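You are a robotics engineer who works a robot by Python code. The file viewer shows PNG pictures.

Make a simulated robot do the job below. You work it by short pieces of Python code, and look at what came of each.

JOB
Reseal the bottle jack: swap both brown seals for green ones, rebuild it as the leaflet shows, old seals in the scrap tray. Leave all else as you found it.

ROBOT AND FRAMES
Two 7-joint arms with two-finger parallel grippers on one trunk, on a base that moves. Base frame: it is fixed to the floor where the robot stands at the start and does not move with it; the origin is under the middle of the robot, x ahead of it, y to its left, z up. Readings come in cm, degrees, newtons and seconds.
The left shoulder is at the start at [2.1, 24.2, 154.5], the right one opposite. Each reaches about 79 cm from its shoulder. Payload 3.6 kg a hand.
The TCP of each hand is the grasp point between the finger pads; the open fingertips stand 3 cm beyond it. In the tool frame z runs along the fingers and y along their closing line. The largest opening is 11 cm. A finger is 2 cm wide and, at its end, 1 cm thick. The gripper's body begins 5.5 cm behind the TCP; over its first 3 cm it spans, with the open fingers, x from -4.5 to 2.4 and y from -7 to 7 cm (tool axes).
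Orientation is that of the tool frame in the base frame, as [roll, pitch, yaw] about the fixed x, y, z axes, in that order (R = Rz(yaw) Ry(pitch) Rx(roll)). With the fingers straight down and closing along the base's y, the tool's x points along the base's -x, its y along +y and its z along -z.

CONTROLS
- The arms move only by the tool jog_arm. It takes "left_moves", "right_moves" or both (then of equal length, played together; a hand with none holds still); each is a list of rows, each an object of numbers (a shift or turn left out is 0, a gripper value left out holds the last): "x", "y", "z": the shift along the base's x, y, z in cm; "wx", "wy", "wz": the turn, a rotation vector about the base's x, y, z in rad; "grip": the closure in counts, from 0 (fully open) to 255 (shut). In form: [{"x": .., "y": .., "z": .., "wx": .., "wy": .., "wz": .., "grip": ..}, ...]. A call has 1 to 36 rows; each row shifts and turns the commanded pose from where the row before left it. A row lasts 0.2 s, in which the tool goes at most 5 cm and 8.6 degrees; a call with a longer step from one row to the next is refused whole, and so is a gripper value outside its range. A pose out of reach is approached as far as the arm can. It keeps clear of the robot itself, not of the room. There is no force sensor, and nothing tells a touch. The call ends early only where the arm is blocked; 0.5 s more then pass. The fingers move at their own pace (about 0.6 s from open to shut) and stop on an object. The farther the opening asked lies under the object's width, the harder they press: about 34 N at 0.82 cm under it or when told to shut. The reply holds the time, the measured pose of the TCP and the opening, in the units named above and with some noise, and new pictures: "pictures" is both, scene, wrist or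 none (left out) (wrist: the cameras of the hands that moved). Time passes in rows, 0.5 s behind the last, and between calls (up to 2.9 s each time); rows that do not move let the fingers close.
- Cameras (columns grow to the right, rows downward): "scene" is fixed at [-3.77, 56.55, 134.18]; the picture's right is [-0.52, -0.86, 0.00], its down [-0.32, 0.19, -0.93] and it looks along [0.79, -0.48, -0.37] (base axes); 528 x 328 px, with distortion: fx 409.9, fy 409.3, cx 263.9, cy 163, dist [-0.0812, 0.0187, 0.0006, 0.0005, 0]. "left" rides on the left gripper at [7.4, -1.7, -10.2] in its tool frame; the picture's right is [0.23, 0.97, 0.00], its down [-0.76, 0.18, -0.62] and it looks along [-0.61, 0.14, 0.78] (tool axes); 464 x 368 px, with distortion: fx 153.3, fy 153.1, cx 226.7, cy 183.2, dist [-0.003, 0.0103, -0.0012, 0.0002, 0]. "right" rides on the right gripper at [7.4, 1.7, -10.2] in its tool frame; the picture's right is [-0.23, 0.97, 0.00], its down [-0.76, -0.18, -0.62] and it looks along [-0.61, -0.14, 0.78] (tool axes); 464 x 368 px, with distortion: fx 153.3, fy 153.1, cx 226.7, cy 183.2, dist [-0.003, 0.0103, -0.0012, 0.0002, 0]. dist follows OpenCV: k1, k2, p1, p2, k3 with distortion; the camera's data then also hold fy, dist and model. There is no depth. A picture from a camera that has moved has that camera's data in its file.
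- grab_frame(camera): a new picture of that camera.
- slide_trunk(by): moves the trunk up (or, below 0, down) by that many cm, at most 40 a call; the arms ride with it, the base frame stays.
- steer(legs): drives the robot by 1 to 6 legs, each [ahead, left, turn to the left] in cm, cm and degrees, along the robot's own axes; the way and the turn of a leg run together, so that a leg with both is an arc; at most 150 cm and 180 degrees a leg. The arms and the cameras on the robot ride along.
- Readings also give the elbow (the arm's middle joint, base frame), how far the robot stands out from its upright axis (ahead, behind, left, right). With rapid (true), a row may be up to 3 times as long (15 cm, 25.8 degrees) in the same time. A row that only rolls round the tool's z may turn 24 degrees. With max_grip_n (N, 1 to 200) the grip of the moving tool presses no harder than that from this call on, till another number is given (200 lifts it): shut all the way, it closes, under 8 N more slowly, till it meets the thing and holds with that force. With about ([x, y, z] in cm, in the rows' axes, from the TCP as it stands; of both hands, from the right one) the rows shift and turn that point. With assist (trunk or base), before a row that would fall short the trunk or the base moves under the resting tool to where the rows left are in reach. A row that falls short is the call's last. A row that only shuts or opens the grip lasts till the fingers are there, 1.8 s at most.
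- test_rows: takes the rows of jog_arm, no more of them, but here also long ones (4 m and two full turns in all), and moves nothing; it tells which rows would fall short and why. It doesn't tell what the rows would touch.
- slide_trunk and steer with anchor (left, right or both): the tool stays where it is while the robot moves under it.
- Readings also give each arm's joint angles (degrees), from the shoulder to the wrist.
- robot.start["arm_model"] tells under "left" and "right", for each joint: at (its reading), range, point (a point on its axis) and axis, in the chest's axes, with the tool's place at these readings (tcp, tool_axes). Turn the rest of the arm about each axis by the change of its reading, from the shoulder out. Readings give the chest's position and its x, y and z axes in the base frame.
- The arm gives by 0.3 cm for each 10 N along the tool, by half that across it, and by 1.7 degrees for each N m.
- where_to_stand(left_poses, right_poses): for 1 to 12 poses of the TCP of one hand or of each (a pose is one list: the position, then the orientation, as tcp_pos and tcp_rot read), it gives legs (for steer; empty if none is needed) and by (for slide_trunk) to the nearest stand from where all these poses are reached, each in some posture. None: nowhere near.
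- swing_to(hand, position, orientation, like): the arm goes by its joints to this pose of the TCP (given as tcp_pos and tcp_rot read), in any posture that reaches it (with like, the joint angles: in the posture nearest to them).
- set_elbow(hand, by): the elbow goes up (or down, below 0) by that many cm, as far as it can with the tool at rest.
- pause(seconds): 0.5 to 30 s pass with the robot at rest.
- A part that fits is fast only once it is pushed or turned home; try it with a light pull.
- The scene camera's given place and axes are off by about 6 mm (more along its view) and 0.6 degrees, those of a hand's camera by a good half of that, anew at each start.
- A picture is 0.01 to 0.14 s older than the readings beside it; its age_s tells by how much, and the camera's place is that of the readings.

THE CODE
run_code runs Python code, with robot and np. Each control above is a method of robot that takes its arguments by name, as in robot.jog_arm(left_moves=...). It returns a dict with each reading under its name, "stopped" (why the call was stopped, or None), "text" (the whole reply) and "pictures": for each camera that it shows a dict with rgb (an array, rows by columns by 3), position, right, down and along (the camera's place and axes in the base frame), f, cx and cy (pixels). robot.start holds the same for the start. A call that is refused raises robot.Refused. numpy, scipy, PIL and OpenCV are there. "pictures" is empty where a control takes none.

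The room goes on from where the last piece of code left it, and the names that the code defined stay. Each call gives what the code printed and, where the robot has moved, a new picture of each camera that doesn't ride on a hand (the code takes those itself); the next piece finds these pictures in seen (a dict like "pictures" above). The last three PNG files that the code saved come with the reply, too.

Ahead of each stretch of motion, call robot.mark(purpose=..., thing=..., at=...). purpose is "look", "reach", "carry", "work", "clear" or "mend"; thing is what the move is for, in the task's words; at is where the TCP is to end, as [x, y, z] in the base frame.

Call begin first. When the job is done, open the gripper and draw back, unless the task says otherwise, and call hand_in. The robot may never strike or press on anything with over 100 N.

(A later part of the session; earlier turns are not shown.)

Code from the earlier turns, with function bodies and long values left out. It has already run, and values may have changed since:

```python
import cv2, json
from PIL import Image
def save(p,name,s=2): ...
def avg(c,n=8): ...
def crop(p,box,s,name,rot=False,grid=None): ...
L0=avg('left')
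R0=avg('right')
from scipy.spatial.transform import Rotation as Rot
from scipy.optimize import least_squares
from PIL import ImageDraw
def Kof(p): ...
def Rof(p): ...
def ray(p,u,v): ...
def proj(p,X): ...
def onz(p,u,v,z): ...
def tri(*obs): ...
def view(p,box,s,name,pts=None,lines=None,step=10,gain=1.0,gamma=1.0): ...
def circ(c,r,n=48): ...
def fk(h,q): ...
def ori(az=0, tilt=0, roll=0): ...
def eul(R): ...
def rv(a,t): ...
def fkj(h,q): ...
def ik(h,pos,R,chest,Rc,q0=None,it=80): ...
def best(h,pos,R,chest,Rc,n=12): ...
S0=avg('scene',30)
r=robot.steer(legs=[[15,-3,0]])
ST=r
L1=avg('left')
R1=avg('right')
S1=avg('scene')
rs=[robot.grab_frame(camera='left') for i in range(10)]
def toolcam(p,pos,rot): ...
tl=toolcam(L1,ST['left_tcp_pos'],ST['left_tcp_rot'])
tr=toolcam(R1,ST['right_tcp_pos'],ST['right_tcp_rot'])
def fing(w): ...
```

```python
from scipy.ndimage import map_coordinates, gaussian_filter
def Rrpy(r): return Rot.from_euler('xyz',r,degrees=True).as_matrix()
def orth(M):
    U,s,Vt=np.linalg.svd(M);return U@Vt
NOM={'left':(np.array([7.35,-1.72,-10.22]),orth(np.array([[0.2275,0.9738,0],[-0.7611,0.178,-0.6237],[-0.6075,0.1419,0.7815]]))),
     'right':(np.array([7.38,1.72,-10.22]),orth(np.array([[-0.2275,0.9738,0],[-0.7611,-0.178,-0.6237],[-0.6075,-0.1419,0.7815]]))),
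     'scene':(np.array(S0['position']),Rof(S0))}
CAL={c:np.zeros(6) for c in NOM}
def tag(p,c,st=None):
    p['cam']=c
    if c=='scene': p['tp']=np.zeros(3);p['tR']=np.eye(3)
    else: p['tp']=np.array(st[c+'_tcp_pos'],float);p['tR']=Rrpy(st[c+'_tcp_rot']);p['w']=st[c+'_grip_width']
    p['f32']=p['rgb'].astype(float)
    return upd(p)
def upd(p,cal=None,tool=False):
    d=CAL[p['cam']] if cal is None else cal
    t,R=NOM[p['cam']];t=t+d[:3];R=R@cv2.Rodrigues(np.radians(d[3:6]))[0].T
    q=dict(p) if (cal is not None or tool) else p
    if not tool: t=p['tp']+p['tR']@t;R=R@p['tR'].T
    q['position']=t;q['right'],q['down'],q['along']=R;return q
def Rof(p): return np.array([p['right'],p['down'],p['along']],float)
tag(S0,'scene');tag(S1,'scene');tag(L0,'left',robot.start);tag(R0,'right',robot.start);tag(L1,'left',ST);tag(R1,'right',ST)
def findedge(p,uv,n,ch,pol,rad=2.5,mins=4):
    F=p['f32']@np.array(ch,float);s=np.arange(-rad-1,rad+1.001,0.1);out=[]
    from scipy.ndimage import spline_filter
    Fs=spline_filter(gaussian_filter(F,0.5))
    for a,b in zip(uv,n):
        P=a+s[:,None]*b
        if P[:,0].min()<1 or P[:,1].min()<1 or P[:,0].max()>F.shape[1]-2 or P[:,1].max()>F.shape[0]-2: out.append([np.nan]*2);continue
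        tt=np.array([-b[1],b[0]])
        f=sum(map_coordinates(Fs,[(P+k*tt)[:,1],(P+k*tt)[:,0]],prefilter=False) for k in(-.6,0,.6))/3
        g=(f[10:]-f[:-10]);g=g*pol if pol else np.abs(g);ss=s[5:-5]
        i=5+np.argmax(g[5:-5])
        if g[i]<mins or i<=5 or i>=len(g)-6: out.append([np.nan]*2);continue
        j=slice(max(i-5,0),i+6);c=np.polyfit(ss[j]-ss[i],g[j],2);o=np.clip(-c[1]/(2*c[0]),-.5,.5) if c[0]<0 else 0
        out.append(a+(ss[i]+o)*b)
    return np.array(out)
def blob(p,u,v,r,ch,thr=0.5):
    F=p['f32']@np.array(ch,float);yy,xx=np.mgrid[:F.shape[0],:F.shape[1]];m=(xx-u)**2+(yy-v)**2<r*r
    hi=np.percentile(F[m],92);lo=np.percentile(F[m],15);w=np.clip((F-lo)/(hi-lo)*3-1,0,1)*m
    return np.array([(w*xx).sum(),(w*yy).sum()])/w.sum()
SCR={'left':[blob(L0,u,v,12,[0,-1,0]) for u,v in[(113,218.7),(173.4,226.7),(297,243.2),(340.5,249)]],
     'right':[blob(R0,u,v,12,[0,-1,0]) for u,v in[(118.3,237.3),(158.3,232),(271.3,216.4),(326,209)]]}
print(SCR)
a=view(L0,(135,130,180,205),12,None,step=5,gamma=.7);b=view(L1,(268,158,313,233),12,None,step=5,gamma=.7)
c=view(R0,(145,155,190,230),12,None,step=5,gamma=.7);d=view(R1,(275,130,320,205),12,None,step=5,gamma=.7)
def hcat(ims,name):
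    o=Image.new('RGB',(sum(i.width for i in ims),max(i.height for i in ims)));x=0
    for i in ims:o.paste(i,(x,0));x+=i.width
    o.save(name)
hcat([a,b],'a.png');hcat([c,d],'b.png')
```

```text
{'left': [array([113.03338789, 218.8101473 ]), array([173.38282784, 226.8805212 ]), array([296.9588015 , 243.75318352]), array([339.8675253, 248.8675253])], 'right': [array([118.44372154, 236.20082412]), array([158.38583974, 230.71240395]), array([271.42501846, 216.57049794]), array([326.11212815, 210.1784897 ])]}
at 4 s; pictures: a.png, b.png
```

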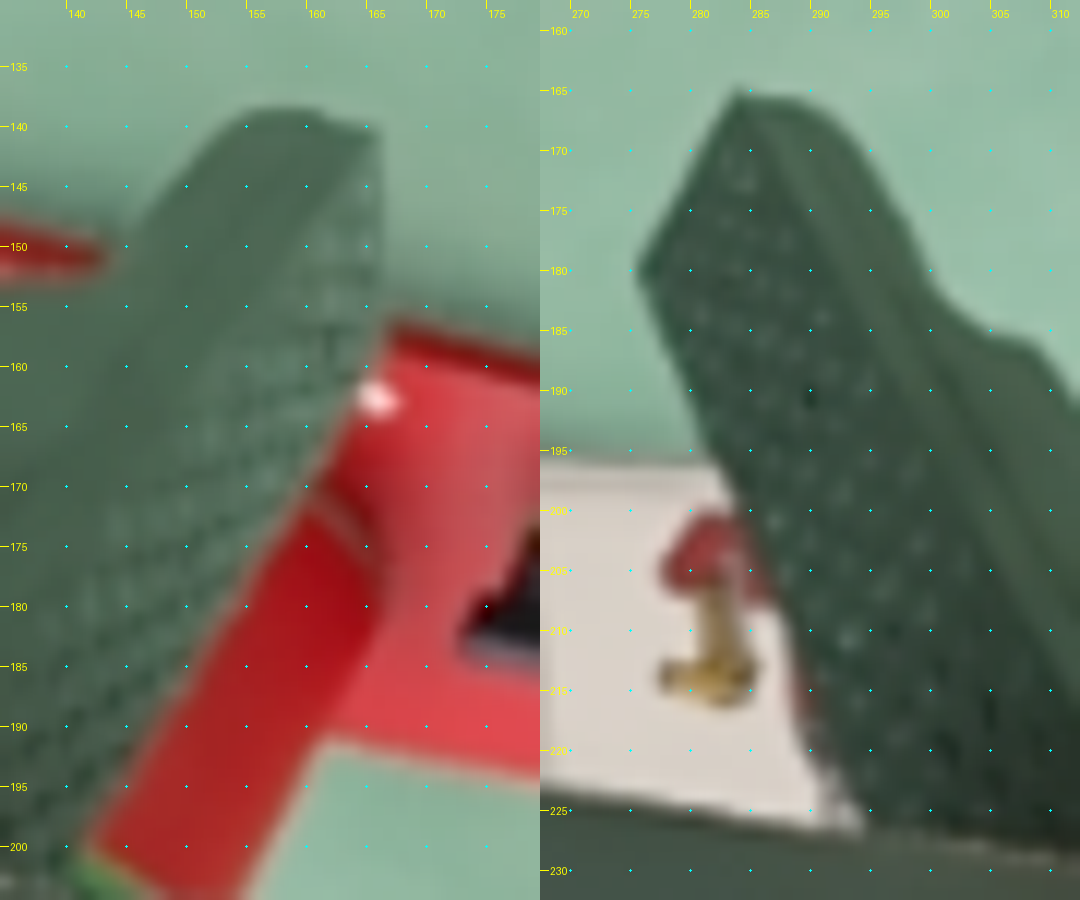

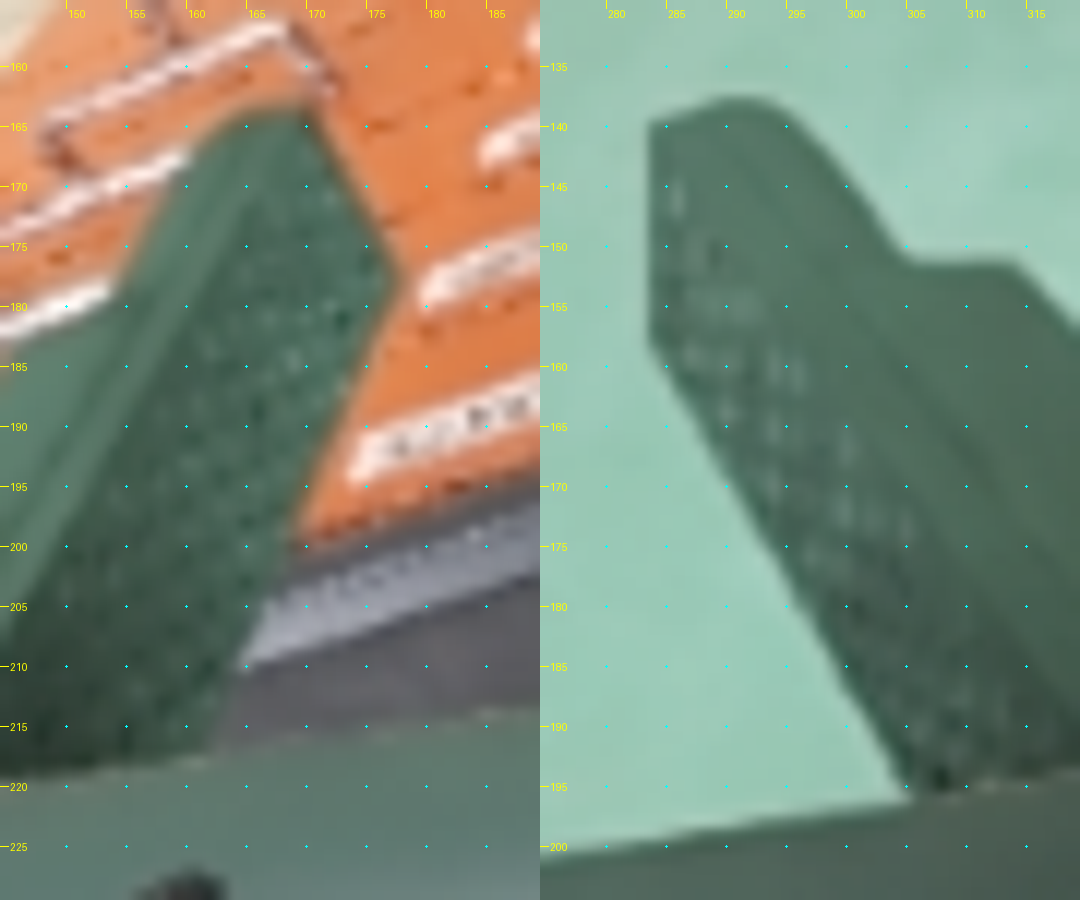

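```python
def ellc(p,u,v,r,ch,pol,rad=3):
    c=np.array([u,v],float);t=np.linspace(0,2*np.pi,32,endpoint=False);n=np.c_[np.cos(t),np.sin(t)]
    e=findedge(p,c+r*n,n,ch,pol,rad);e=e[~np.isnan(e[:,0])]
    return np.array(cv2.fitEllipse(e.astype(np.float32))[0])
SCR={'left':[ellc(L0,u,v,6,[0,1,0],1,3.5) for u,v in[(113,218.7),(173.4,226.7),(297,243.2),(340.5,249)]],
     'right':[ellc(R0,u,v,5.5,[0,1,0],1,3.5) for u,v in[(118.3,237.3),(158.3,232),(271.3,216.4),(326,209)]]}
print(SCR)
FC={'left':[(166.2,140.3),(166.3,158.5),(283.8,165.0),(275.5,179.8)],'right':[(170.3,163.0),(178.0,177.7),(283.5,139.8),(283.5,157.8)]}
P={};PRI={}
def par(n,v,s=None):
    P[n]=float(v)
    if s: PRI[n]=(float(v),s)
    else: PRI.pop(n,None)
for c in NOM:
    k=1.7 if c=='scene' else 1
    for i in range(6): par(f'{c}{i}',0,(0.25 if i<3 else 0.25)*k)
par('fw',1,.05);par('fz',3,.05);par('fy',5.5,.03);par('sx',2.2,.5);par('sz',-6.3,.5);par('s1',2.5,1);par('s2',4.5,1)
class Term:
    def __init__(s,p,fn,obs=None,ch=None,pol=0,sig=.4,tool=False,name='',rad=None):
        s.p,s.fn,s.obs,s.ch,s.pol,s.sig,s.tool,s.name,s.rad=p,fn,obs,ch,pol,sig,tool,name,rad;s.n=None
    def cam(s,P): return upd(s.p,np.array([P[s.p['cam']+str(i)] for i in range(6)]),s.tool)
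    def search(s,P,rad):
        if s.ch is None: return
        q=s.cam(P);X,T,N=s.fn(P,q);uv=proj(q,X);t=proj(q,X+.01*T)-uv;t/=np.linalg.norm(t,axis=1)[:,None]
        n=np.c_[-t[:,1],t[:,0]];o=proj(q,X+.01*N)-uv;n*=np.sign((n*o).sum(1))[:,None]
        s.n=n;s.obs=findedge(s.p,uv,n,s.ch,s.pol,min(rad,s.rad or 9));s.ok=~np.isnan(s.obs[:,0])
    def res(s,P):
        q=s.cam(P)
        if s.ch is None: return ((proj(q,s.fn(P,q))-np.array(s.obs))/s.sig).ravel()
        X=s.fn(P,q)[0];return (((proj(q,X)-s.obs)*s.n).sum(1)[s.ok])/s.sig
def solve(terms,free,rads=(3,2,1.5),verbose=True):
    for rad in rads:
        for t in terms:t.search(P,rad)
        def f(x):
            Q=dict(P);Q.update(zip(free,x))
            return np.concatenate([t.res(Q) for t in terms]+[[(Q[k]-PRI[k][0])/PRI[k][1] for k in free if k in PRI]])
        s=least_squares(f,[P[k] for k in free],loss='soft_l1',f_scale=1.0,max_nfev=25,diff_step=None);P.update(zip(free,s.x))
    sd=np.sqrt(np.diag(np.linalg.pinv(s.jac.T@s.jac)))
    for c in NOM: CAL[c]=np.array([P[c+str(i)] for i in range(6)])
    if verbose:
        print(', '.join(f'{k}={P[k]:.2f}({e:.2f})' for k,e in zip(free,sd)))
        if verbose>1: print('; '.join(f'{t.name}:{len(r)}/{np.mean(r)*t.sig:.2f}/{np.std(r)*t.sig:.2f}' for t in terms for r in [t.res(P)] if len(r)))
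def fcorn(P,q): return np.array([[sx*P['fw'],sy*P['fy'],P['fz']] for sy in(-1,1) for sx in(1,-1)])
def screws(P,q): return np.array([[P['sx'],y,P['sz']] for y in(-P['s2'],-P['s1'],P['s1'],P['s2'])])
HT=[Term(p,fcorn,FC[c],sig=.3,tool=True,name='fc'+c) for c,p in(('left',L0),('right',R0))]+[Term(p,screws,SCR[c],sig=.25,tool=True,name='sc'+c) for c,p in(('left',L0),('right',R0))]
HFREE=[f'{c}{i}' for c in('left','right') for i in range(6)]+['fw','fz','fy','sx','sz','s1','s2']
solve(HT,HFREE,(1,),2)
for p in(L0,L1,R0,R1):upd(p)
print('cap',tri((L1,83.3,106.3),(R1,350.3,60.3)),tri((L1,83.3,106.3),(R1,350.3,60.3),(S1,396,155.3)))
print('plunger',tri((L1,96.5,136.3),(R1,335.3,99)),tri((L1,96.5,136.3),(R1,335.3,99),(S1,382.3,153.3)))
print('saddle',tri((L1,118,160.5),(R0,374,194)),tri((L1,118,160.5),(R0,374,194),(S1,368.7,131)))
print('text',tri((L1,183.5,97.5),(R1,379.5,29.5),(R0,337,127)),tri((L1,148.5,86.5),(R1,337,40.5),(R0,307.7,132)))
```

```text
{'left': [array([112.95326996, 218.84069824]), array([173.39396667, 226.83363342]), array([297.12780762, 243.16479492]), array([340.68499756, 249.62030029])], 'right': [array([118.27407074, 237.57585144]), array([158.33166504, 231.95806885]), array([271.30813599, 216.54167175]), array([325.73699951, 209.45176697])]}
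left0=-0.00(0.06), left1=0.08(0.04), left2=0.58(0.09), left3=-0.02(0.10), left4=-0.11(0.21), left5=-0.00(0.12), right0=0.06(0.06), right1=0.08(0.04), right2=-0.03(0.09), right3=0.22(0.11), right4=0.17(0.22), right5=-0.40(0.14), fw=0.93(0.01), fz=2.99(0.05), fy=5.51(0.03), sx=2.37(0.07), sz=-6.33(0.08), s1=2.44(0.03), s2=4.45(0.06)
fcleft:8/0.04/0.10; fcright:8/-0.01/0.07; scleft:8/-0.02/0.14; scright:8/-0.00/0.11
cap (array([ 57.14, -16.88, 100.49]), [0.01, 0.01]) (array([ 57.17, -16.84, 100.13]), [0.26, 0.15, 0.26])
plunger (array([ 61.52, -17.18,  99.55]), [0.01, 0.01]) (array([ 61.62, -17.12,  99.15]), [0.29, 0.14, 0.28])
saddle (array([ 59.49,  -9.99, 107.19]), [0.06, 0.06]) (array([ 59.78,  -9.85, 106.7 ]), [0.37, 0.3, 0.43])
text (array([55.66, -7.02, 89.6 ]), [0.04, 0.08, 0.08]) (array([ 55.37, -13.21,  89.5 ]), [0.02, 0.05, 0.05])
at 4 s; pictures: none, as the robot has not moved
```

```python
for k,v in dict(jx=59.5,jy=-10,psi=-3.3,pz=89.5,a0=-5.7,a1=5.7,b0=-9.9,b1=9.7,tr=2.95,gz=101.8,sr=1.6,sadz=107.2,cx=57.14,cy=-16.88,cr=.75,cz=100.5,pr=.5,px=61.52,py=-17.18).items(): par(k,v)
def J(P,a,b,z):
    c,s=np.cos(np.radians(P['psi'])),np.sin(np.radians(P['psi']));a,b,z=np.broadcast_arrays(np.atleast_1d(a),b,z)
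    return np.c_[P['jx']+c*a-s*b,P['jy']+s*a+c*b,z]
def V(P,k): return P[k] if isinstance(k,str) else (k(P) if callable(k) else k)
def pedge(side,lo,hi,z='pz',n=14):
    def fn(P,q):
        t=np.linspace(lo,hi,n);zz=V(P,z);sg=1 if side[1]=='1' else -1
        if side[0]=='a': X=J(P,P[side],t,zz);T=J(P,P[side],t+1,zz)-X;N=J(P,P[side]+sg,t,zz)-X
        else: X=J(P,t,P[side],zz);T=J(P,t+1,P[side],zz)-X;N=J(P,t,P[side]+sg,zz)-X
        return X,T,N
    return fn
def cir(x,y,z,r,lo=0,hi=360,n=24,up=None):
    def fn(P,q):
        t=np.radians(np.linspace(lo,hi,n,endpoint=(hi-lo<360)));N=np.c_[np.cos(t),np.sin(t),0*t]
        return np.array([V(P,x),V(P,y),V(P,z)])+V(P,r)*N,np.c_[-np.sin(t),np.cos(t),0*t],(N if up is None else N*0+[0,0,up])
    return fn
def sil(x,y,r,z0,z1,side,n=12):
    def fn(P,q):
        c=np.array([V(P,x),V(P,y)]);d=q['position'][:2]-c;D=np.linalg.norm(d);rr=V(P,r)
        a=np.arctan2(d[1],d[0])+side*np.arccos(min(rr/D,.999));z=np.linspace(V(P,z0),V(P,z1),n);N=np.tile([np.cos(a),np.sin(a),0],(n,1))
        return np.c_[np.tile(c,(n,1)),z]+rr*N,np.tile([0,0,1.],(n,1)),N
    return fn
def camaz(p,x,y): d=p['position'][:2]-[x,y];return np.degrees(np.arctan2(d[1],d[0]))
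def showfit(p,terms,box,s,name,gamma=.7,extra=None):
    upd(p);im=view(p,box,s,None,gamma=gamma,lines=extra);d=ImageDraw.Draw(im);f=lambda u,v:((u-box[0]+.5)*s,(v-box[1]+.5)*s)
    for t in terms:
        if t.p is not p or t.tool: continue
        q=t.cam(P);X=t.fn(P,q);X=X[0] if t.ch is not None else X
        for u,v in proj(q,X): x,y=f(u,v);d.ellipse([x-2,y-2,x+2,y+2],fill='magenta')
        if t.obs is not None:
            for u,v in t.obs:
                if u==u: x,y=f(u,v);d.ellipse([x-1.5,y-1.5,x+1.5,y+1.5],fill='blue')
    if name: im.save(name)
    return im
G=[0,1,0];RG=[1,-1,0];LUM=[.3,.5,.2]
JT=[Term(L1,pedge('a1',3,8),ch=RG,pol=-1,name='L1a1'),Term(L1,pedge('b1',-4,4),ch=RG,pol=-1,name='L1b1'),Term(L1,pedge('b0',-4,-3),ch=RG,pol=-1,name='L1b0'),Term(L1,pedge('a0',-8,2),ch=RG,pol=-1,name='L1a0',sig=1),
 Term(R1,pedge('a0',-8,8),ch=RG,pol=-1,name='R1a0'),Term(R1,pedge('b0',-4,4),ch=RG,pol=-1,name='R1b0',sig=1.5),Term(R1,pedge('a1',-8,-6),ch=RG,pol=-1,name='R1a1'),Term(R1,pedge('a1',-2,0),ch=RG,pol=-1,name='R1a1'),
 Term(R0,pedge('b1',-4,-3),ch=RG,pol=-1,name='R0b1'),Term(R0,pedge('b1',0,3),ch=RG,pol=-1,name='R0b1'),Term(L0,pedge('a1',4,8),ch=RG,pol=-1,name='L0a1'),Term(L0,pedge('b1',-4,4),ch=RG,pol=-1,name='L0b1'),Term(L0,pedge('b0',-4,0),ch=RG,pol=-1,name='L0b0'),
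 Term(S1,pedge('a1',3,8),ch=RG,pol=-1,name='Sa1'),Term(S1,pedge('b0',-4,-1),ch=RG,pol=-1,name='Sb0'),
 Term(S1,sil('jx','jy','tr',93.5,101,-1),ch=RG,pol=-1,name='St'),
 Term(R1,sil('jx','jy','tr',98,101.3,1),ch=RG,pol=-1,name='R1t'),Term(R0,sil('jx','jy','tr',99,101.3,-1),ch=RG,pol=-1,name='R0t'),Term(L0,sil('jx','jy','tr',95,99,-1),ch=RG,pol=-1,name='L0t'),
 Term(L1,cir('jx','jy','gz','tr',120,190,up=1),ch=RG,pol=-1,name='L1g'),Term(R1,cir('jx','jy','gz','tr',190,310,up=1),ch=RG,pol=-1,name='R1g'),Term(R0,cir('jx','jy','gz','tr',150,230,up=1),ch=RG,pol=-1,name='R0g'),Term(S1,cir('jx','jy','gz','tr',70,200,up=1),ch=RG,pol=-1,name='Sg'),
 Term(R0,cir('jx','jy','sadz','sr',60,260),ch=LUM,pol=-1,name='R0s'),Term(L1,cir('jx','jy','sadz','sr',150,320),ch=LUM,pol=-1,name='L1s'),Term(R1,cir('jx','jy','sadz','sr',240,340),ch=LUM,pol=-1,name='R1s'),
 Term(L1,lambda P,q:[[P['cx'],P['cy'],P['cz']]],[(83.3,106.3)],sig=.5),Term(R1,lambda P,q:[[P['cx'],P['cy'],P['cz']]],[(350.3,60.3)],sig=.5),Term(S1,lambda P,q:[[P['cx'],P['cy'],P['cz']]],[(396,155.3)],sig=.5),
 Term(L1,lambda P,q:[[P['px'],P['py'],P['plz']]],[(96.5,136.3)],sig=.5),Term(R1,lambda P,q:[[P['px'],P['py'],P['plz']]],[(335.3,99)],sig=.5),Term(S1,lambda P,q:[[P['px'],P['py'],P['plz']]],[(382.3,153.3)],sig=.5),
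 Term(S1,sil('cx','cy','pr',92.5,97,-1),ch=G,pol=1,name='Sp'),Term(S1,sil('cx','cy','pr',92.5,96,1),ch=G,pol=1,name='Sp'),
 Term(L1,sil('cx','cy','pr',90.5,93.5,1),ch=G,pol=-1,name='L1p'),Term(L1,sil('cx','cy','pr',90.5,93.5,-1),ch=G,pol=-1,name='L1p'),Term(R1,sil('cx','cy','pr',90.5,94,1),ch=G,pol=-1,name='R1p'),Term(R1,sil('cx','cy','pr',90.5,94,-1),ch=G,pol=-1,name='R1p'),
 Term(S1,lambda P,q:[[P['jx'],P['jy'],P['sadz']]],[(368.7,131)],sig=.7)]
par('plz',99.55)
SF=[f'scene{i}' for i in range(6)]
for n,v in dict(ssx=59.8,ssy=60.8,ssz=89.4,h1x=63.1,h1y=53,h1z=90.3).items():par(n,v)
def pt(a,b,c): return lambda P,q:[[V(P,a),V(P,b),V(P,c)]]
BT=[Term(S0,pt('ssx','ssy','ssz'),[(42.3,298.3)]),Term(L0,pt('ssx','ssy','ssz'),[(384.3,213.9)]),Term(L1,pt('ssx','ssy','ssz'),[(448.5,178.6)],sig=.7),Term(S0,pt('h1x','h1y','h1z'),[(86.5,269.3)]),Term(L0,pt('h1x','h1y','h1z'),[(357.3,218.7)]),Term(L1,pt('h1x','h1y','h1z'),[(413,185.3)],sig=.7)]
solve(HT+JT[26:32]+JT[-1:]+BT,SF+['ssx','ssy','ssz','h1x','h1y','h1z'],(1,))
JF=['jx','jy','psi','pz','a0','a1','b0','b1','tr','gz','sr','sadz','cx','cy','cz','pr','px','py','plz']
solve(JT,JF,(3,3,2),0)
solve(HT+JT+BT,HFREE+SF+JF+['ssx','ssy','ssz','h1x','h1y','h1z'],(2,1.5),2)
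showfit(L1,JT,(40,60,230,180),7,'a.png');showfit(R1,JT,(285,0,464,120),7,'b.png');showfit(S1,JT,(315,115,415,228),9,'c.png')
```

```text
scene0=-0.07(0.36), scene1=-0.13(0.40), scene2=0.01(0.35), scene3=-0.49(0.15), scene4=0.03(0.25), scene5=0.11(0.19), ssx=59.67(0.13), ssy=60.36(0.29), ssz=89.08(0.17), h1x=62.88(0.15), h1y=52.60(0.25), h1z=90.08(0.17)
left0=-0.01(0.05), left1=0.03(0.02), left2=0.60(0.08), left3=-0.12(0.07), left4=-0.15(0.09), left5=-0.11(0.06), right0=0.02(0.05), right1=0.13(0.02), right2=-0.04(0.08), right3=0.33(0.07), right4=0.33(0.07), right5=-0.23(0.05), fw=0.93(0.01), fz=3.00(0.05), fy=5.51(0.03), sx=2.29(0.05), sz=-6.27(0.08), s1=2.48(0.03), s2=4.51(0.05), scene0=-0.70(0.49), scene1=-0.12(0.31), scene2=0.36(0.32), scene3=-0.20(0.14), scene4=-0.01(0.19), scene5=0.41(0.23), jx=59.99(0.05), jy=-9.86(0.02), psi=-3.35(0.13), pz=89.24(0.12), a0=-5.51(0.03), a1=5.58(0.03), b0=-10.25(0.04), b1=9.23(0.03), tr=2.96(0.01), gz=100.81(0.10), sr=1.82(0.01), sadz=106.78(0.09), cx=57.21(0.05), cy=-16.87(0.04), cz=100.44(0.11), pr=0.63(0.01), px=61.57(0.07), py=-17.16(0.05), plz=99.46(0.12), ssx=59.81(0.14), ssy=60.97(0.30), ssz=88.93(0.22), h1x=63.05(0.17), h1y=53.14(0.25), h1z=89.93(0.21)
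fcleft:8/0.01/0.15; fcright:8/0.06/0.08; scleft:8/-0.01/0.18; scright:8/-0.05/0.14; L1a1:14/-0.07/0.10; L1b1:14/0.03/0.10; L1b0:14/0.08/0.05; L1a0:14/-0.31/0.12; R1a0:14/0.04/0.19; R1b0:14/-1.05/0.14; R1a1:14/0.07/0.03; R1a1:6/-0.19/0.69; R0b1:14/0.01/0.03; R0b1:12/-0.05/0.13; L0a1:14/0.02/0.06; L0b1:14/-0.02/0.10; L0b0:14/0.03/0.05; Sa1:14/-0.00/0.07; Sb0:14/-0.14/0.06; St:11/-0.07/0.43; R1t:10/-0.32/0.52; R0t:12/-0.11/0.53; L0t:12/0.11/0.18; L1g:24/0.10/0.11; R1g:24/-0.24/0.08; R0g:22/0.15/0.16; Sg:24/0.07/0.12; R0s:24/0.00/0.43; L1s:22/0.00/0.59; R1s:23/-0.06/0.37; :2/0.14/0.01; :2/0.22/0.28; :2/-0.19/0.12; :2/0.05/0.17; :2/0.11/0.08; :2/0.20/0.42; Sp:11/0.19/0.16; Sp:12/0.26/0.22; L1p:12/-0.02/0.07; L1p:12/-0.02/0.07; R1p:10/-0.13/0.17; R1p:12/-0.06/0.08; :2/-0.09/0.11; :2/0.09/0.01; :2/0.17/0.04; :2/-0.01/0.26; :2/0.15/0.03; :2/0.40/0.00; :2/-0.20/0.37
at 4 s; pictures: a.png, b.png, c.png
```

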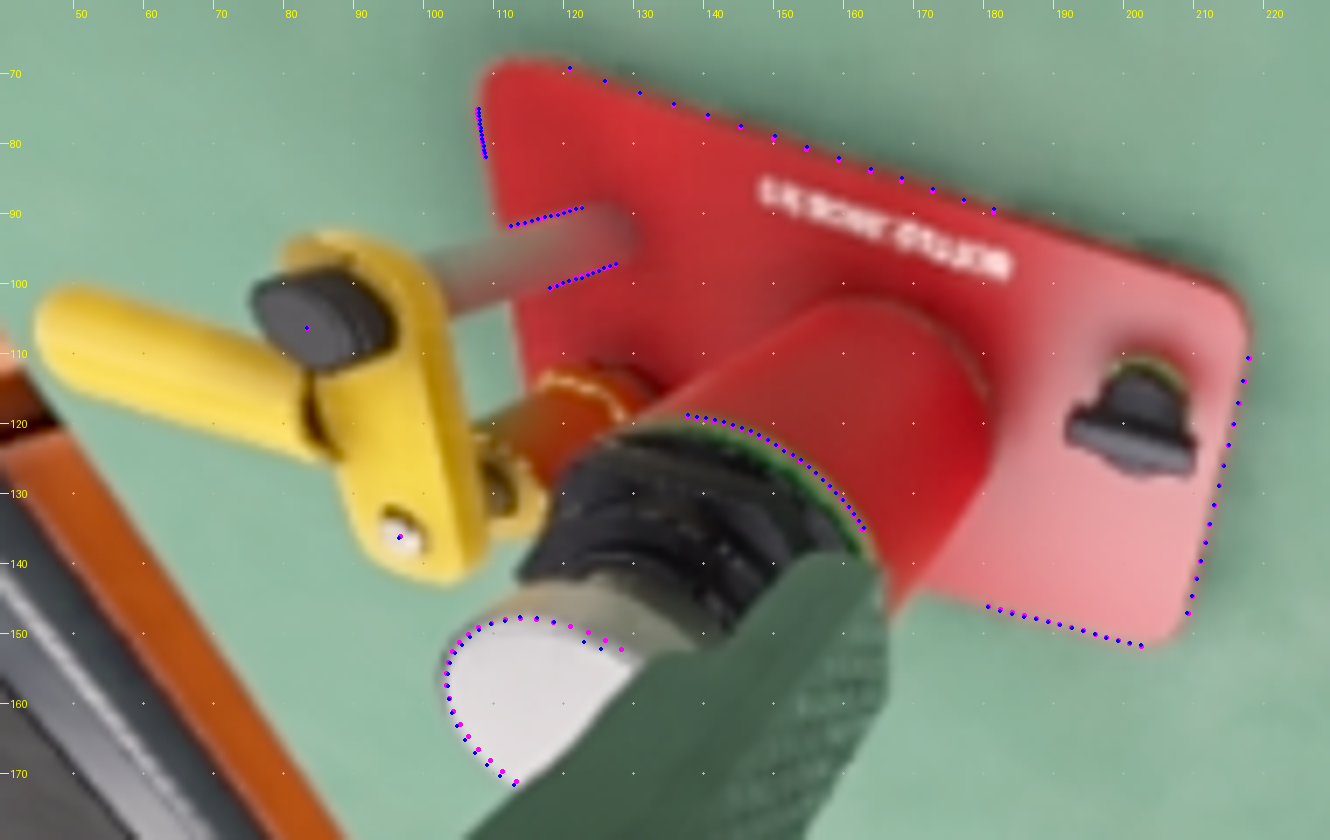

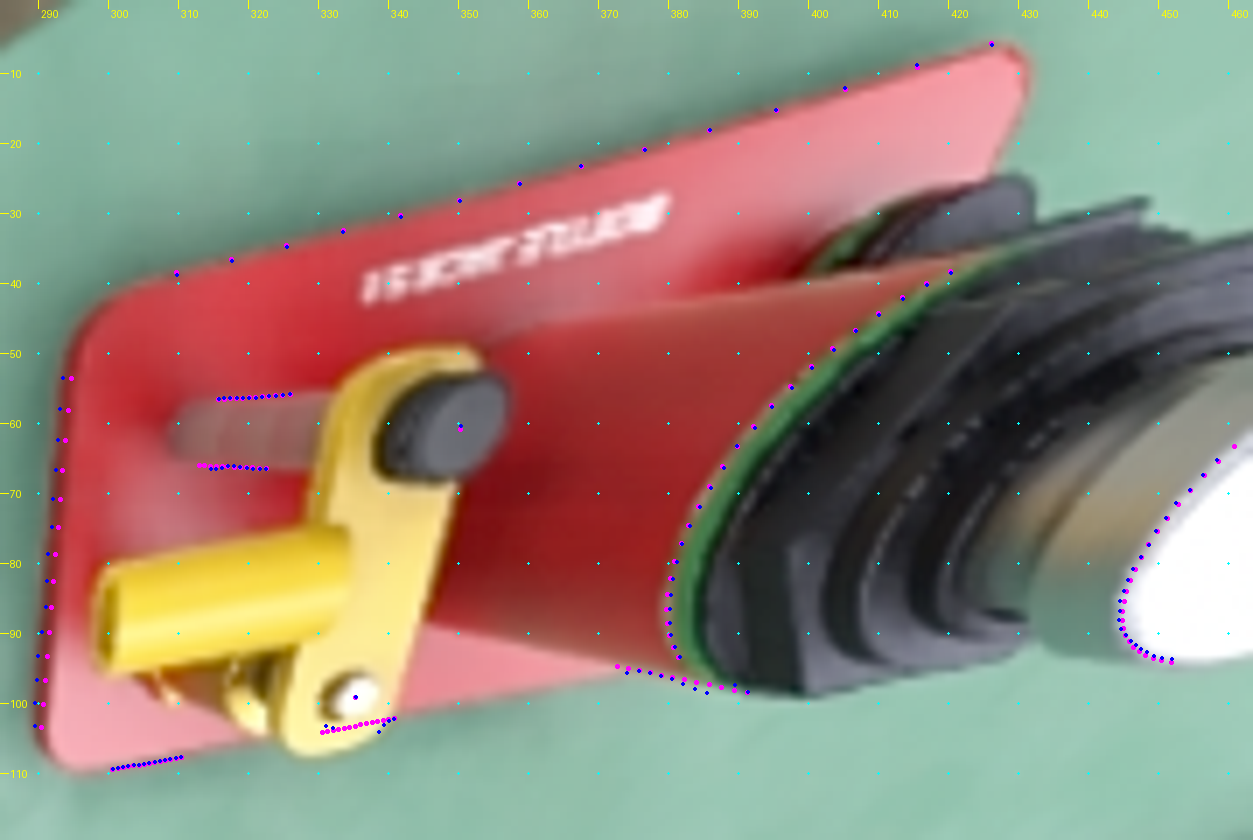

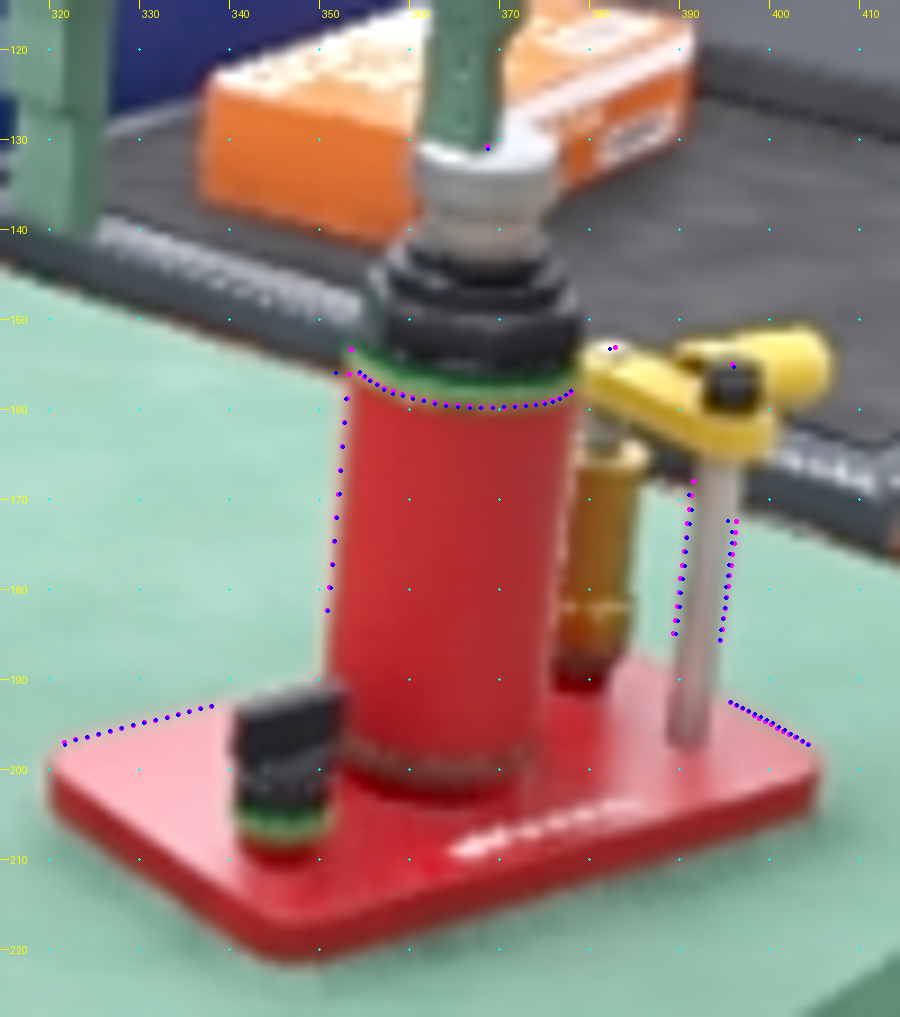

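```python
for k,v in dict(sdx=60,sdy=-9.86).items():par(k,v)
T=[Term(R0,cir('sdx','sdy','sadz','sr',60,260),ch=LUM,pol=-1,name='R0s'),Term(L1,cir('sdx','sdy','sadz','sr',150,320),ch=LUM,pol=-1,name='L1s'),Term(R1,cir('sdx','sdy','sadz','sr',240,340),ch=LUM,pol=-1,name='R1s')]
solve(T,['sdx','sdy','sadz','sr'],(2,1.5),2)
for p in(L0,L1,R0,R1,S0,S1):upd(p)
def rectify(p,c,az,rr,zz,s=60,name=None,gamma=.6):
    # picture warped on the vertical plane through c that faces azimuth az
    n=np.array([-np.sin(np.radians(az)),np.cos(np.radians(az)),0]);r=np.arange(rr[0],rr[1],1/s);z=np.arange(zz[1],zz[0],-1/s)
    Rr,Zz=np.meshgrid(r,z);X=np.array([c[0],c[1],0])+Rr[...,None]*n+Zz[...,None]*[0,0,1]
    uv=proj(p,X.reshape(-1,3)).reshape(*Rr.shape,2).astype(np.float32)
    a=cv2.remap(p['rgb'],uv[...,0],uv[...,1],cv2.INTER_CUBIC);a=((a/255.)**gamma*255).astype(np.uint8);im=Image.fromarray(a);d=ImageDraw.Draw(im)
    for k in range(int(np.ceil(zz[0])),int(zz[1])+1):
        y=(zz[1]-k)*s;d.text((2,y-5),str(k),fill='yellow')
        for j in range(int(np.ceil(rr[0])),int(rr[1])+1): x=(j-rr[0])*s;d.ellipse([x-1.5,y-1.5,x+1.5,y+1.5],fill='cyan' if j else 'red')
    if name:im.save(name)
    return im
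def top(p,c,z,half,s=60,name=None,gamma=.7,lines=None):
    # picture warped on the level plane z; up = +x, left = +y
    g=np.arange(half,-half,-1/s);Y,X=np.meshgrid(c[1]+g,c[0]+g);W=np.stack([X,Y,0*X+z],-1)
    uv=proj(p,W.reshape(-1,3)).reshape(*X.shape,2).astype(np.float32)
    a=cv2.remap(p['rgb'],uv[...,0],uv[...,1],cv2.INTER_CUBIC);a=((a/255.)**gamma*255).astype(np.uint8);im=Image.fromarray(a);d=ImageDraw.Draw(im)
    f=lambda x,y:((c[1]+half-y)*s,(c[0]+half-x)*s);st=1 if half<12 else 5
    for x in range(int(np.ceil((c[0]-half)/st))*st,int(c[0]+half)+1,st):
        d.text((2,f(x,0)[1]-5),str(x),fill='yellow')
        for y in range(int(np.ceil((c[1]-half)/st))*st,int(np.floor(c[1]+half))+1,st):
            u,v=f(x,y);d.ellipse([u-1.5,v-1.5,u+1.5,v+1.5],fill='cyan');d.text((u-6,2),str(y),fill='yellow')
    for l in lines or []: d.line([f(a[0],a[1]) for a in l],fill='magenta')
    if name:im.save(name)
    return im
jc=(P['jx'],P['jy'])
hcat([rectify(S1,jc,camaz(S1,*jc),(-4,4),(87,109),50),rectify(S1,(P['px'],P['py']),camaz(S1,P['px'],P['py']),(-2,6),(87,109),50)],'a.png')
hcat([top(R1,jc,102.9,4,80),top(L1,jc,102.9,4,80)],'b.png')
hcat([top(R1,(59.5,-19),99.1,5,70),top(L1,(59.5,-19),99.1,5,70)],'c.png')
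```

```text
sdx=60.00(0.01), sdy=-9.89(0.02), sadz=106.80(0.01), sr=1.80(0.01)
R0s:24/-0.21/0.42; L1s:24/0.14/0.58; R1s:23/-0.02/0.36
at 4 s; pictures: a.png, b.png, c.png
```

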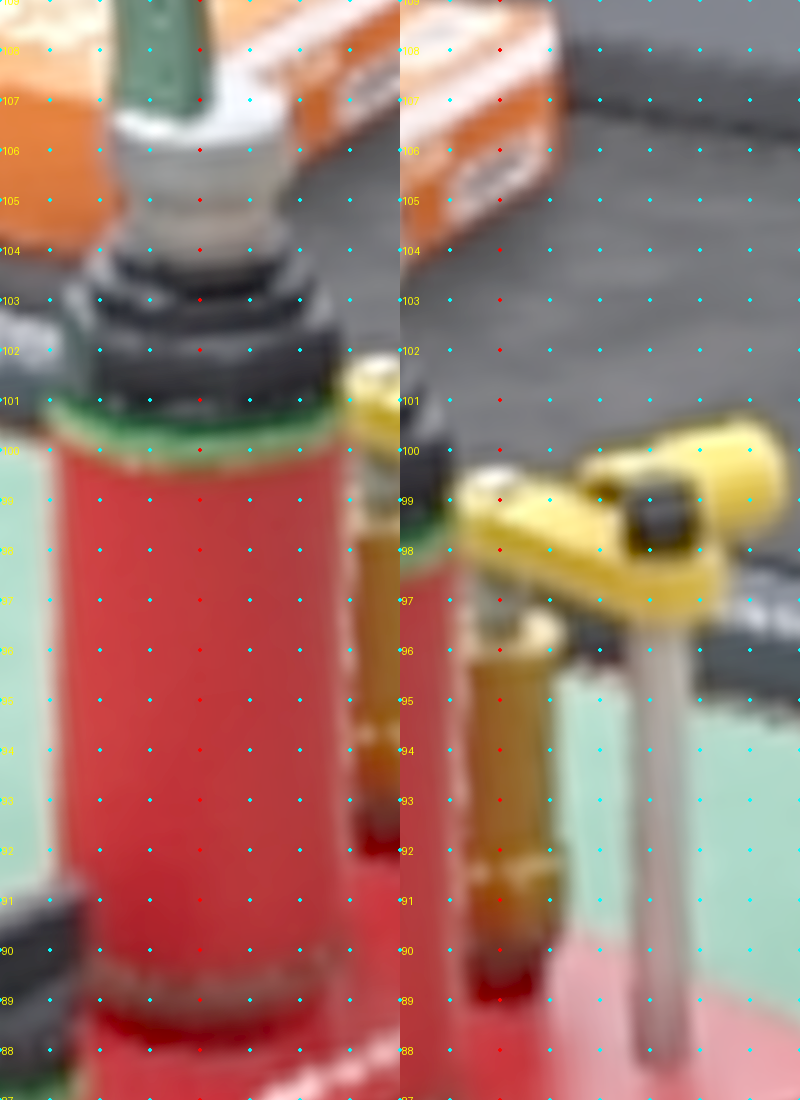

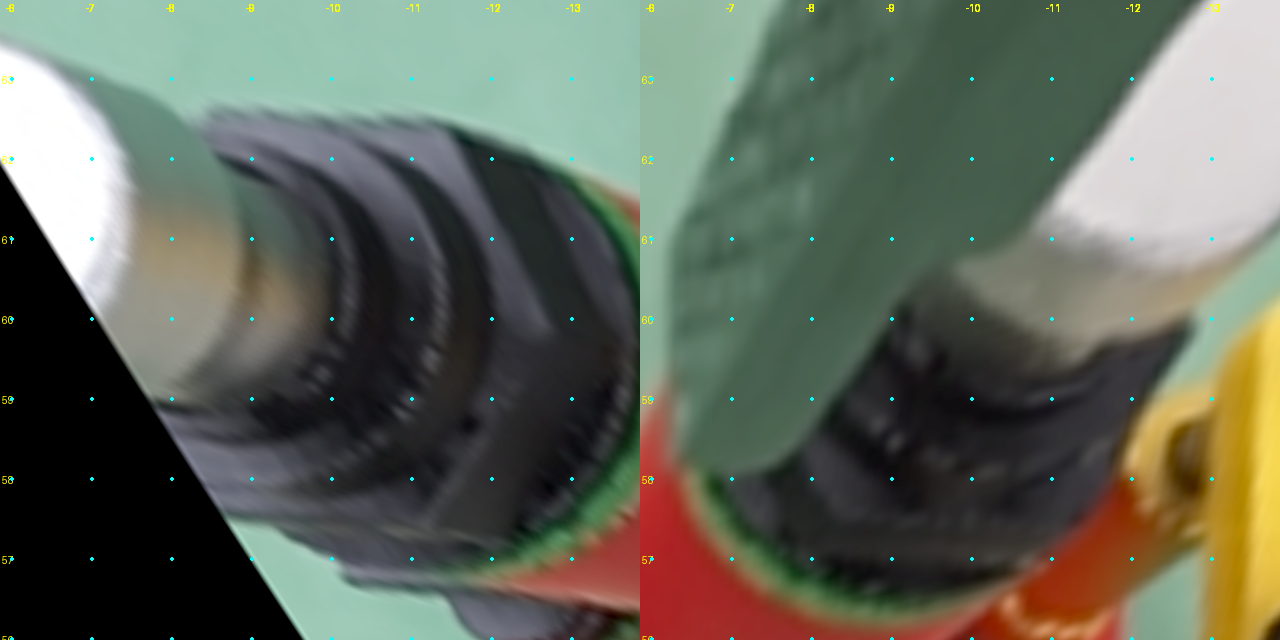

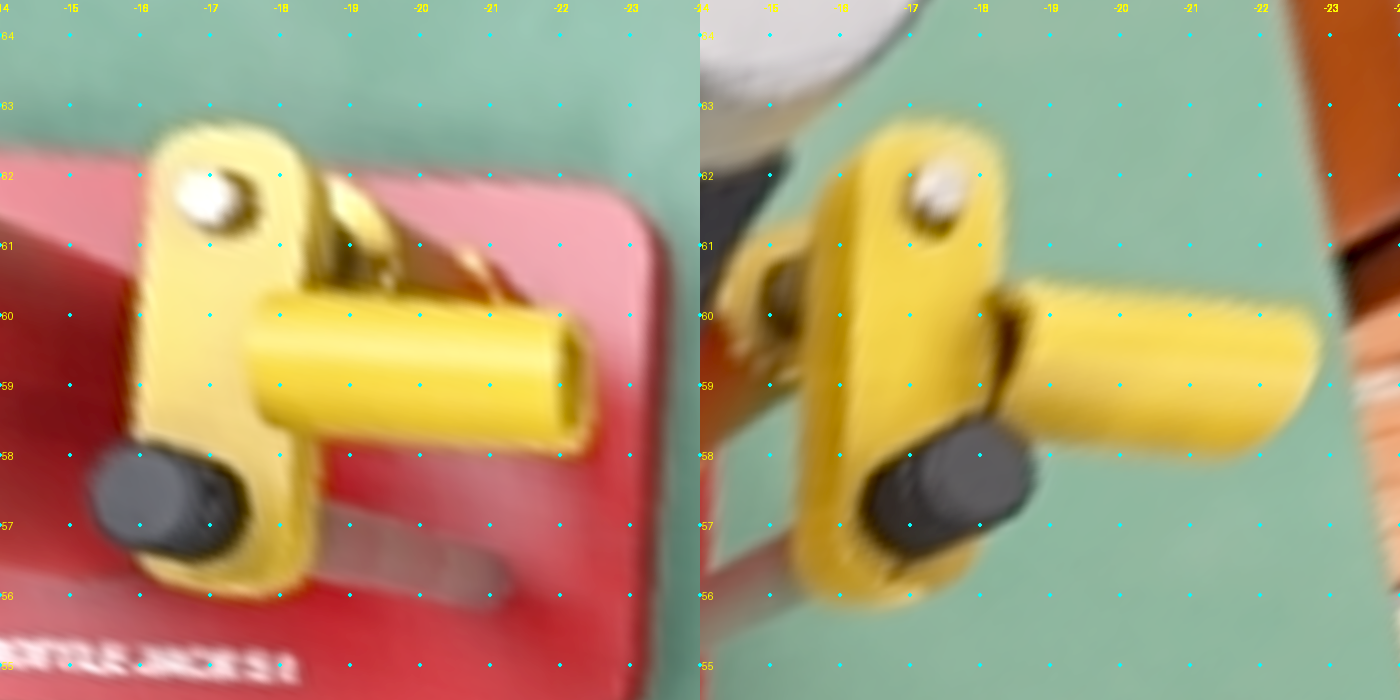

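```python
from scipy.spatial.transform import Slerp
CMD={h:[np.array(ST[h+'_tcp_pos'],float),Rrpy(ST[h+'_tcp_rot'])] for h in('left','right')}
def gcount(w): return float(np.clip(255*(1-w/11.0),0,255))
def path(h,wps,v=2.5,w=6.5,nmin=2):
    # wps: list of (pos,R) ; returns poses per row on one eased run through the points
    ps=[CMD[h][0]];Rs=[CMD[h][1]]
    for p,R in wps: ps.append(np.array(ps[-1] if p is None else p,float));Rs.append(Rs[-1] if R is None else R)
    seg=[]
    for i in range(len(ps)-1):
        a=Rot.from_matrix(Rs[i+1]@Rs[i].T).as_rotvec();ang=np.degrees(np.linalg.norm(a));d=np.linalg.norm(ps[i+1]-ps[i])
        seg.append(max(d/v,ang/w,1e-6))
    out=[]
    for i,s in enumerate(seg):
        first,last=i==0,i==len(seg)-1
        n=max(int(np.ceil(s+0.5*first+0.5*last)),nmin if len(seg)==1 else 1)
        wt=np.ones(n)
        if n>=3 or len(seg)>1 and n>=2:
            if first: wt[0]=.5
            if last: wt[-1]=.5
        a=Rot.from_matrix(Rs[i+1]@Rs[i].T).as_rotvec()
        for t in np.cumsum(wt)/wt.sum(): out.append((ps[i]+t*(ps[i+1]-ps[i]),Rot.from_rotvec(a*t).as_matrix()@Rs[i]))
    return out
def torows(h,poses,grip=None,gat=0):
    p0,R0_=CMD[h];rows=[]
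    for i,(p,R) in enumerate(poses):
        d=p-p0;a=Rot.from_matrix(R@R0_.T).as_rotvec();rows.append(dict(zip(('x','y','z','wx','wy','wz'),map(float,np.r_[d,a]))));p0,R0_=p,R
    if grip is not None: rows[min(gat,len(rows)-1)]['grip']=gcount(grip)
    return rows
def brief(r,hs=('left','right')):
    for h in hs:
        e=np.array(r[h+'_tcp_pos'])-CMD[h][0];a=np.degrees(Rot.from_matrix(Rrpy(r[h+'_tcp_rot'])@CMD[h][1].T).as_rotvec())
        print(h,r[h+'_tcp_pos'],'err',e.round(2),a.round(1),'w',r[h+'_grip_width'],'q',r[h+'_joint angles'])
    ex=[l for l in r['text'].split('\n') if not l.split(':')[0] in r]
    print('t',r['t'],'chest',r['chest position'],'stopped',r['stopped'],ex)
def run(left=None,right=None,lg=None,rg=None,lat=0,rat=0,test=False,quiet=False,**kw):
    global ST
    ps={'left':left,'right':right};gs={'left':(lg,lat),'right':(rg,rat)};hs=[h for h in ps if ps[h] is not None];n=max(len(ps[h]) for h in hs)
    for h in hs: ps[h]=ps[h]+[ps[h][-1]]*(n-len(ps[h]))
    rows={h:torows(h,ps[h],*gs[h]) for h in hs}
    if test: 
        t=robot.test_rows(**{h+'_moves':rows[h][:36] for h in hs})['text'];print(n,'rows:',t);return t
    for i in range(0,n,36):
        r=robot.jog_arm(**{h+'_moves':rows[h][i:i+36] for h in hs},**kw);ST=r
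        for h in hs: CMD[h]=list(ps[h][min(i+35,n-1)])
        if r['stopped'] or 'out of reach' in r['text']:
            brief(r);print(r['text']);raise RuntimeError('stopped')
    if not quiet: brief(r,hs)
    return r
def go(h,pos=None,R=None,g=None,gat=0,via=(),v=2.5,w=6.5,**kw):
    ps=path(h,list(via)+[(pos,R)],v,w)
    return run(**{h:ps,h[0]+'g':g,h[0]+'at':gat},**kw)
def grip(h,w,n=None,**kw):
    if n: kw['max_grip_n']=n
    return run(**{h:[tuple(CMD[h])],h[0]+'g':w},**kw)
def snap(c,n=6): return tag(avg(c,n),c,ST)
def sync(h): CMD[h]=[np.array(ST[h+'_tcp_pos'],float),Rrpy(ST[h+'_tcp_rot'])]
t=go('left',[60,-9.87,111.5],ori(0,0,-30),g=5.5,test=True)
go('left',[60,-9.87,108.4],ori(0,0,-30),g=5.5,test=True)
if 'every row' in t:
    robot.mark(purpose='reach',thing='saddle',at=[60,-9.87,108.4])
    go('left',[60,-9.87,111.5],ori(0,0,-30),g=5.5)
    L2=snap('left');view(L2,(130,60,330,240),6,'a.png',lines=[circ([P['jx'],P['jy'],106.8],1.8),circ([P['jx'],P['jy'],100.8],2.96)],gamma=.7)
```

```text
6 rows: every row is in reach
6 rows: every row is in reach
left [60.11, -9.98, 111.42] err [ 0.11 -0.11 -0.08] [ 0.2 -0.1  0.3] w 5.5 q [43.9, -18.9, -44.4, 43.2, 51.7, -105.7, 47.4]
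t 5.6 chest [15.19, -3.11, 154.04] stopped None []
at 6 s; pictures: scene, a.png
```

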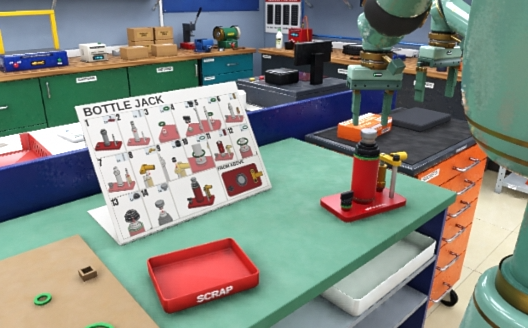

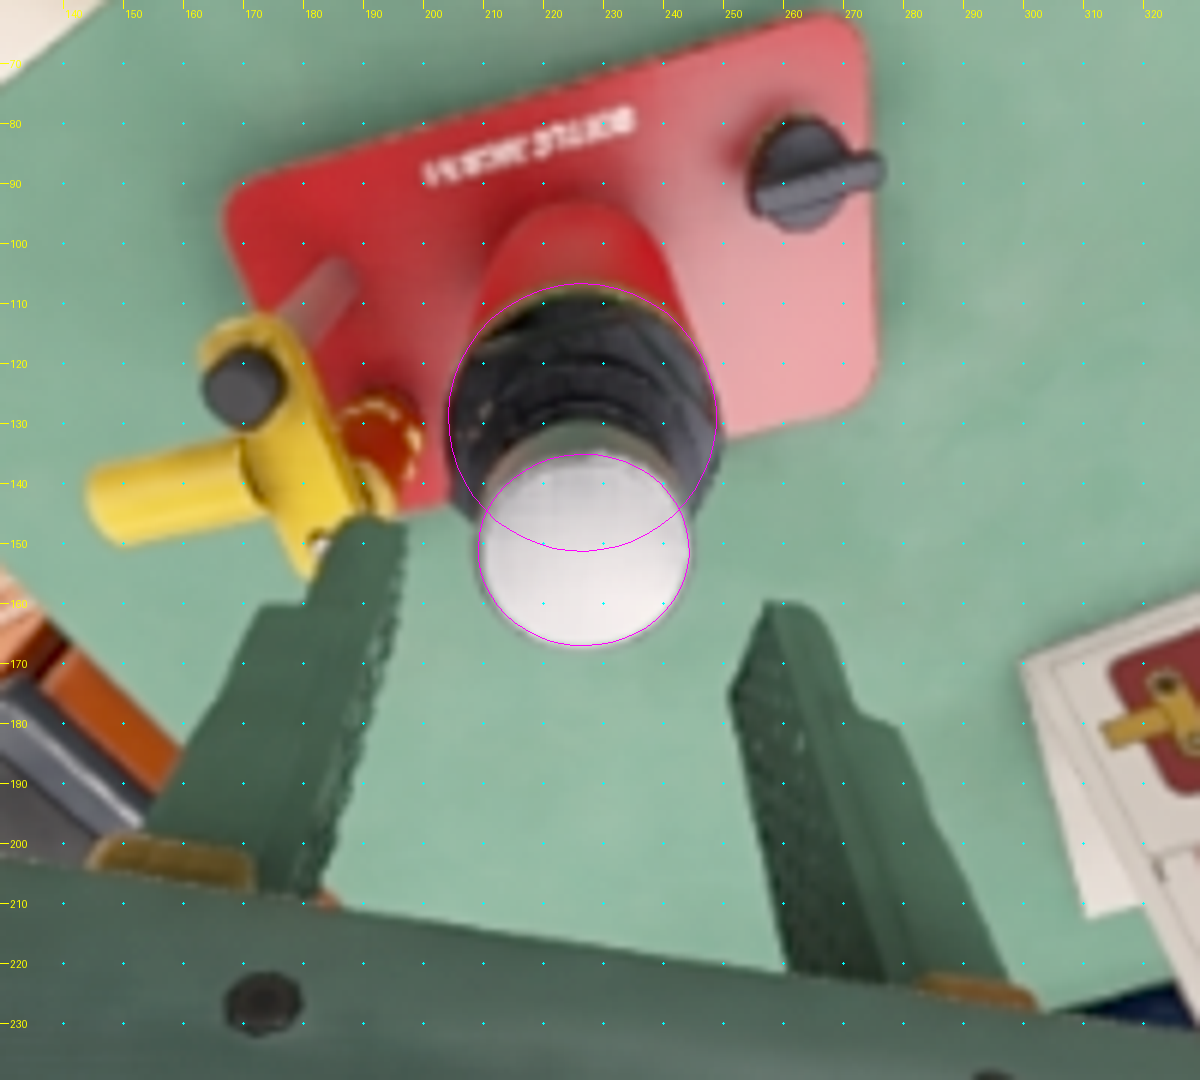

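```python
def err(h): return np.array(ST[h+'_tcp_pos'])-CMD[h][0]
def rerr(h): return Rrpy(ST[h+'_tcp_rot'])@CMD[h][1].T
go('left',np.array([60,-9.87,108.4])-0.7*err('left'),None,v=1.5)
Sb=snap('scene');Rb=snap('right')
grip('left',0,15)
L3=snap('left');Sc=snap('scene');Rc_=snap('right')
def shift(a,b,box):
    A=cv2.cvtColor(a['rgb'][box[1]:box[3],box[0]:box[2]],cv2.COLOR_RGB2LAB)[...,1].astype(np.float32);B=cv2.cvtColor(b['rgb'][box[1]:box[3],box[0]:box[2]],cv2.COLOR_RGB2LAB)[...,1].astype(np.float32)
    M=np.eye(2,3,dtype=np.float32);cc,M=cv2.findTransformECC(A,B,M,cv2.MOTION_TRANSLATION,(3,100,1e-6),None,3);return M[:,2].round(2),round(cc,3)
print(shift(Sb,Sc,(315,165,412,226)),shift(Rb,Rc_,(285,0,440,115)))
view(L3,(150,80,310,230),6,'a.png',lines=[circ([P['jx'],P['jy'],106.8],1.8),circ([P['jx'],P['jy'],100.8],2.96)],gamma=.7)
```

```text
left [60.03, -9.67, 108.39] err [ 0.11  0.12 -0.07] [ 0.2 -0.  -0.1] w 5.5 q [44.9, -20.1, -46.3, 34.6, 49.0, -96.0, 41.8]
t 7.0 chest [15.2, -3.09, 154.04] stopped None []
left [60.11, -9.74, 108.46] err [0.19 0.05 0.  ] [ 0.1  0.1 -0.1] w 3.73 q [44.9, -20.1, -46.1, 34.7, 49.2, -96.2, 41.8]
t 8.5 chest [15.19, -3.12, 154.04] stopped None []
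(array([ 0.01, -0.02], dtype=float32), 1.0) (array([ 0.16, -0.02], dtype=float32), 0.997)
at 9 s; pictures: scene, a.png
```

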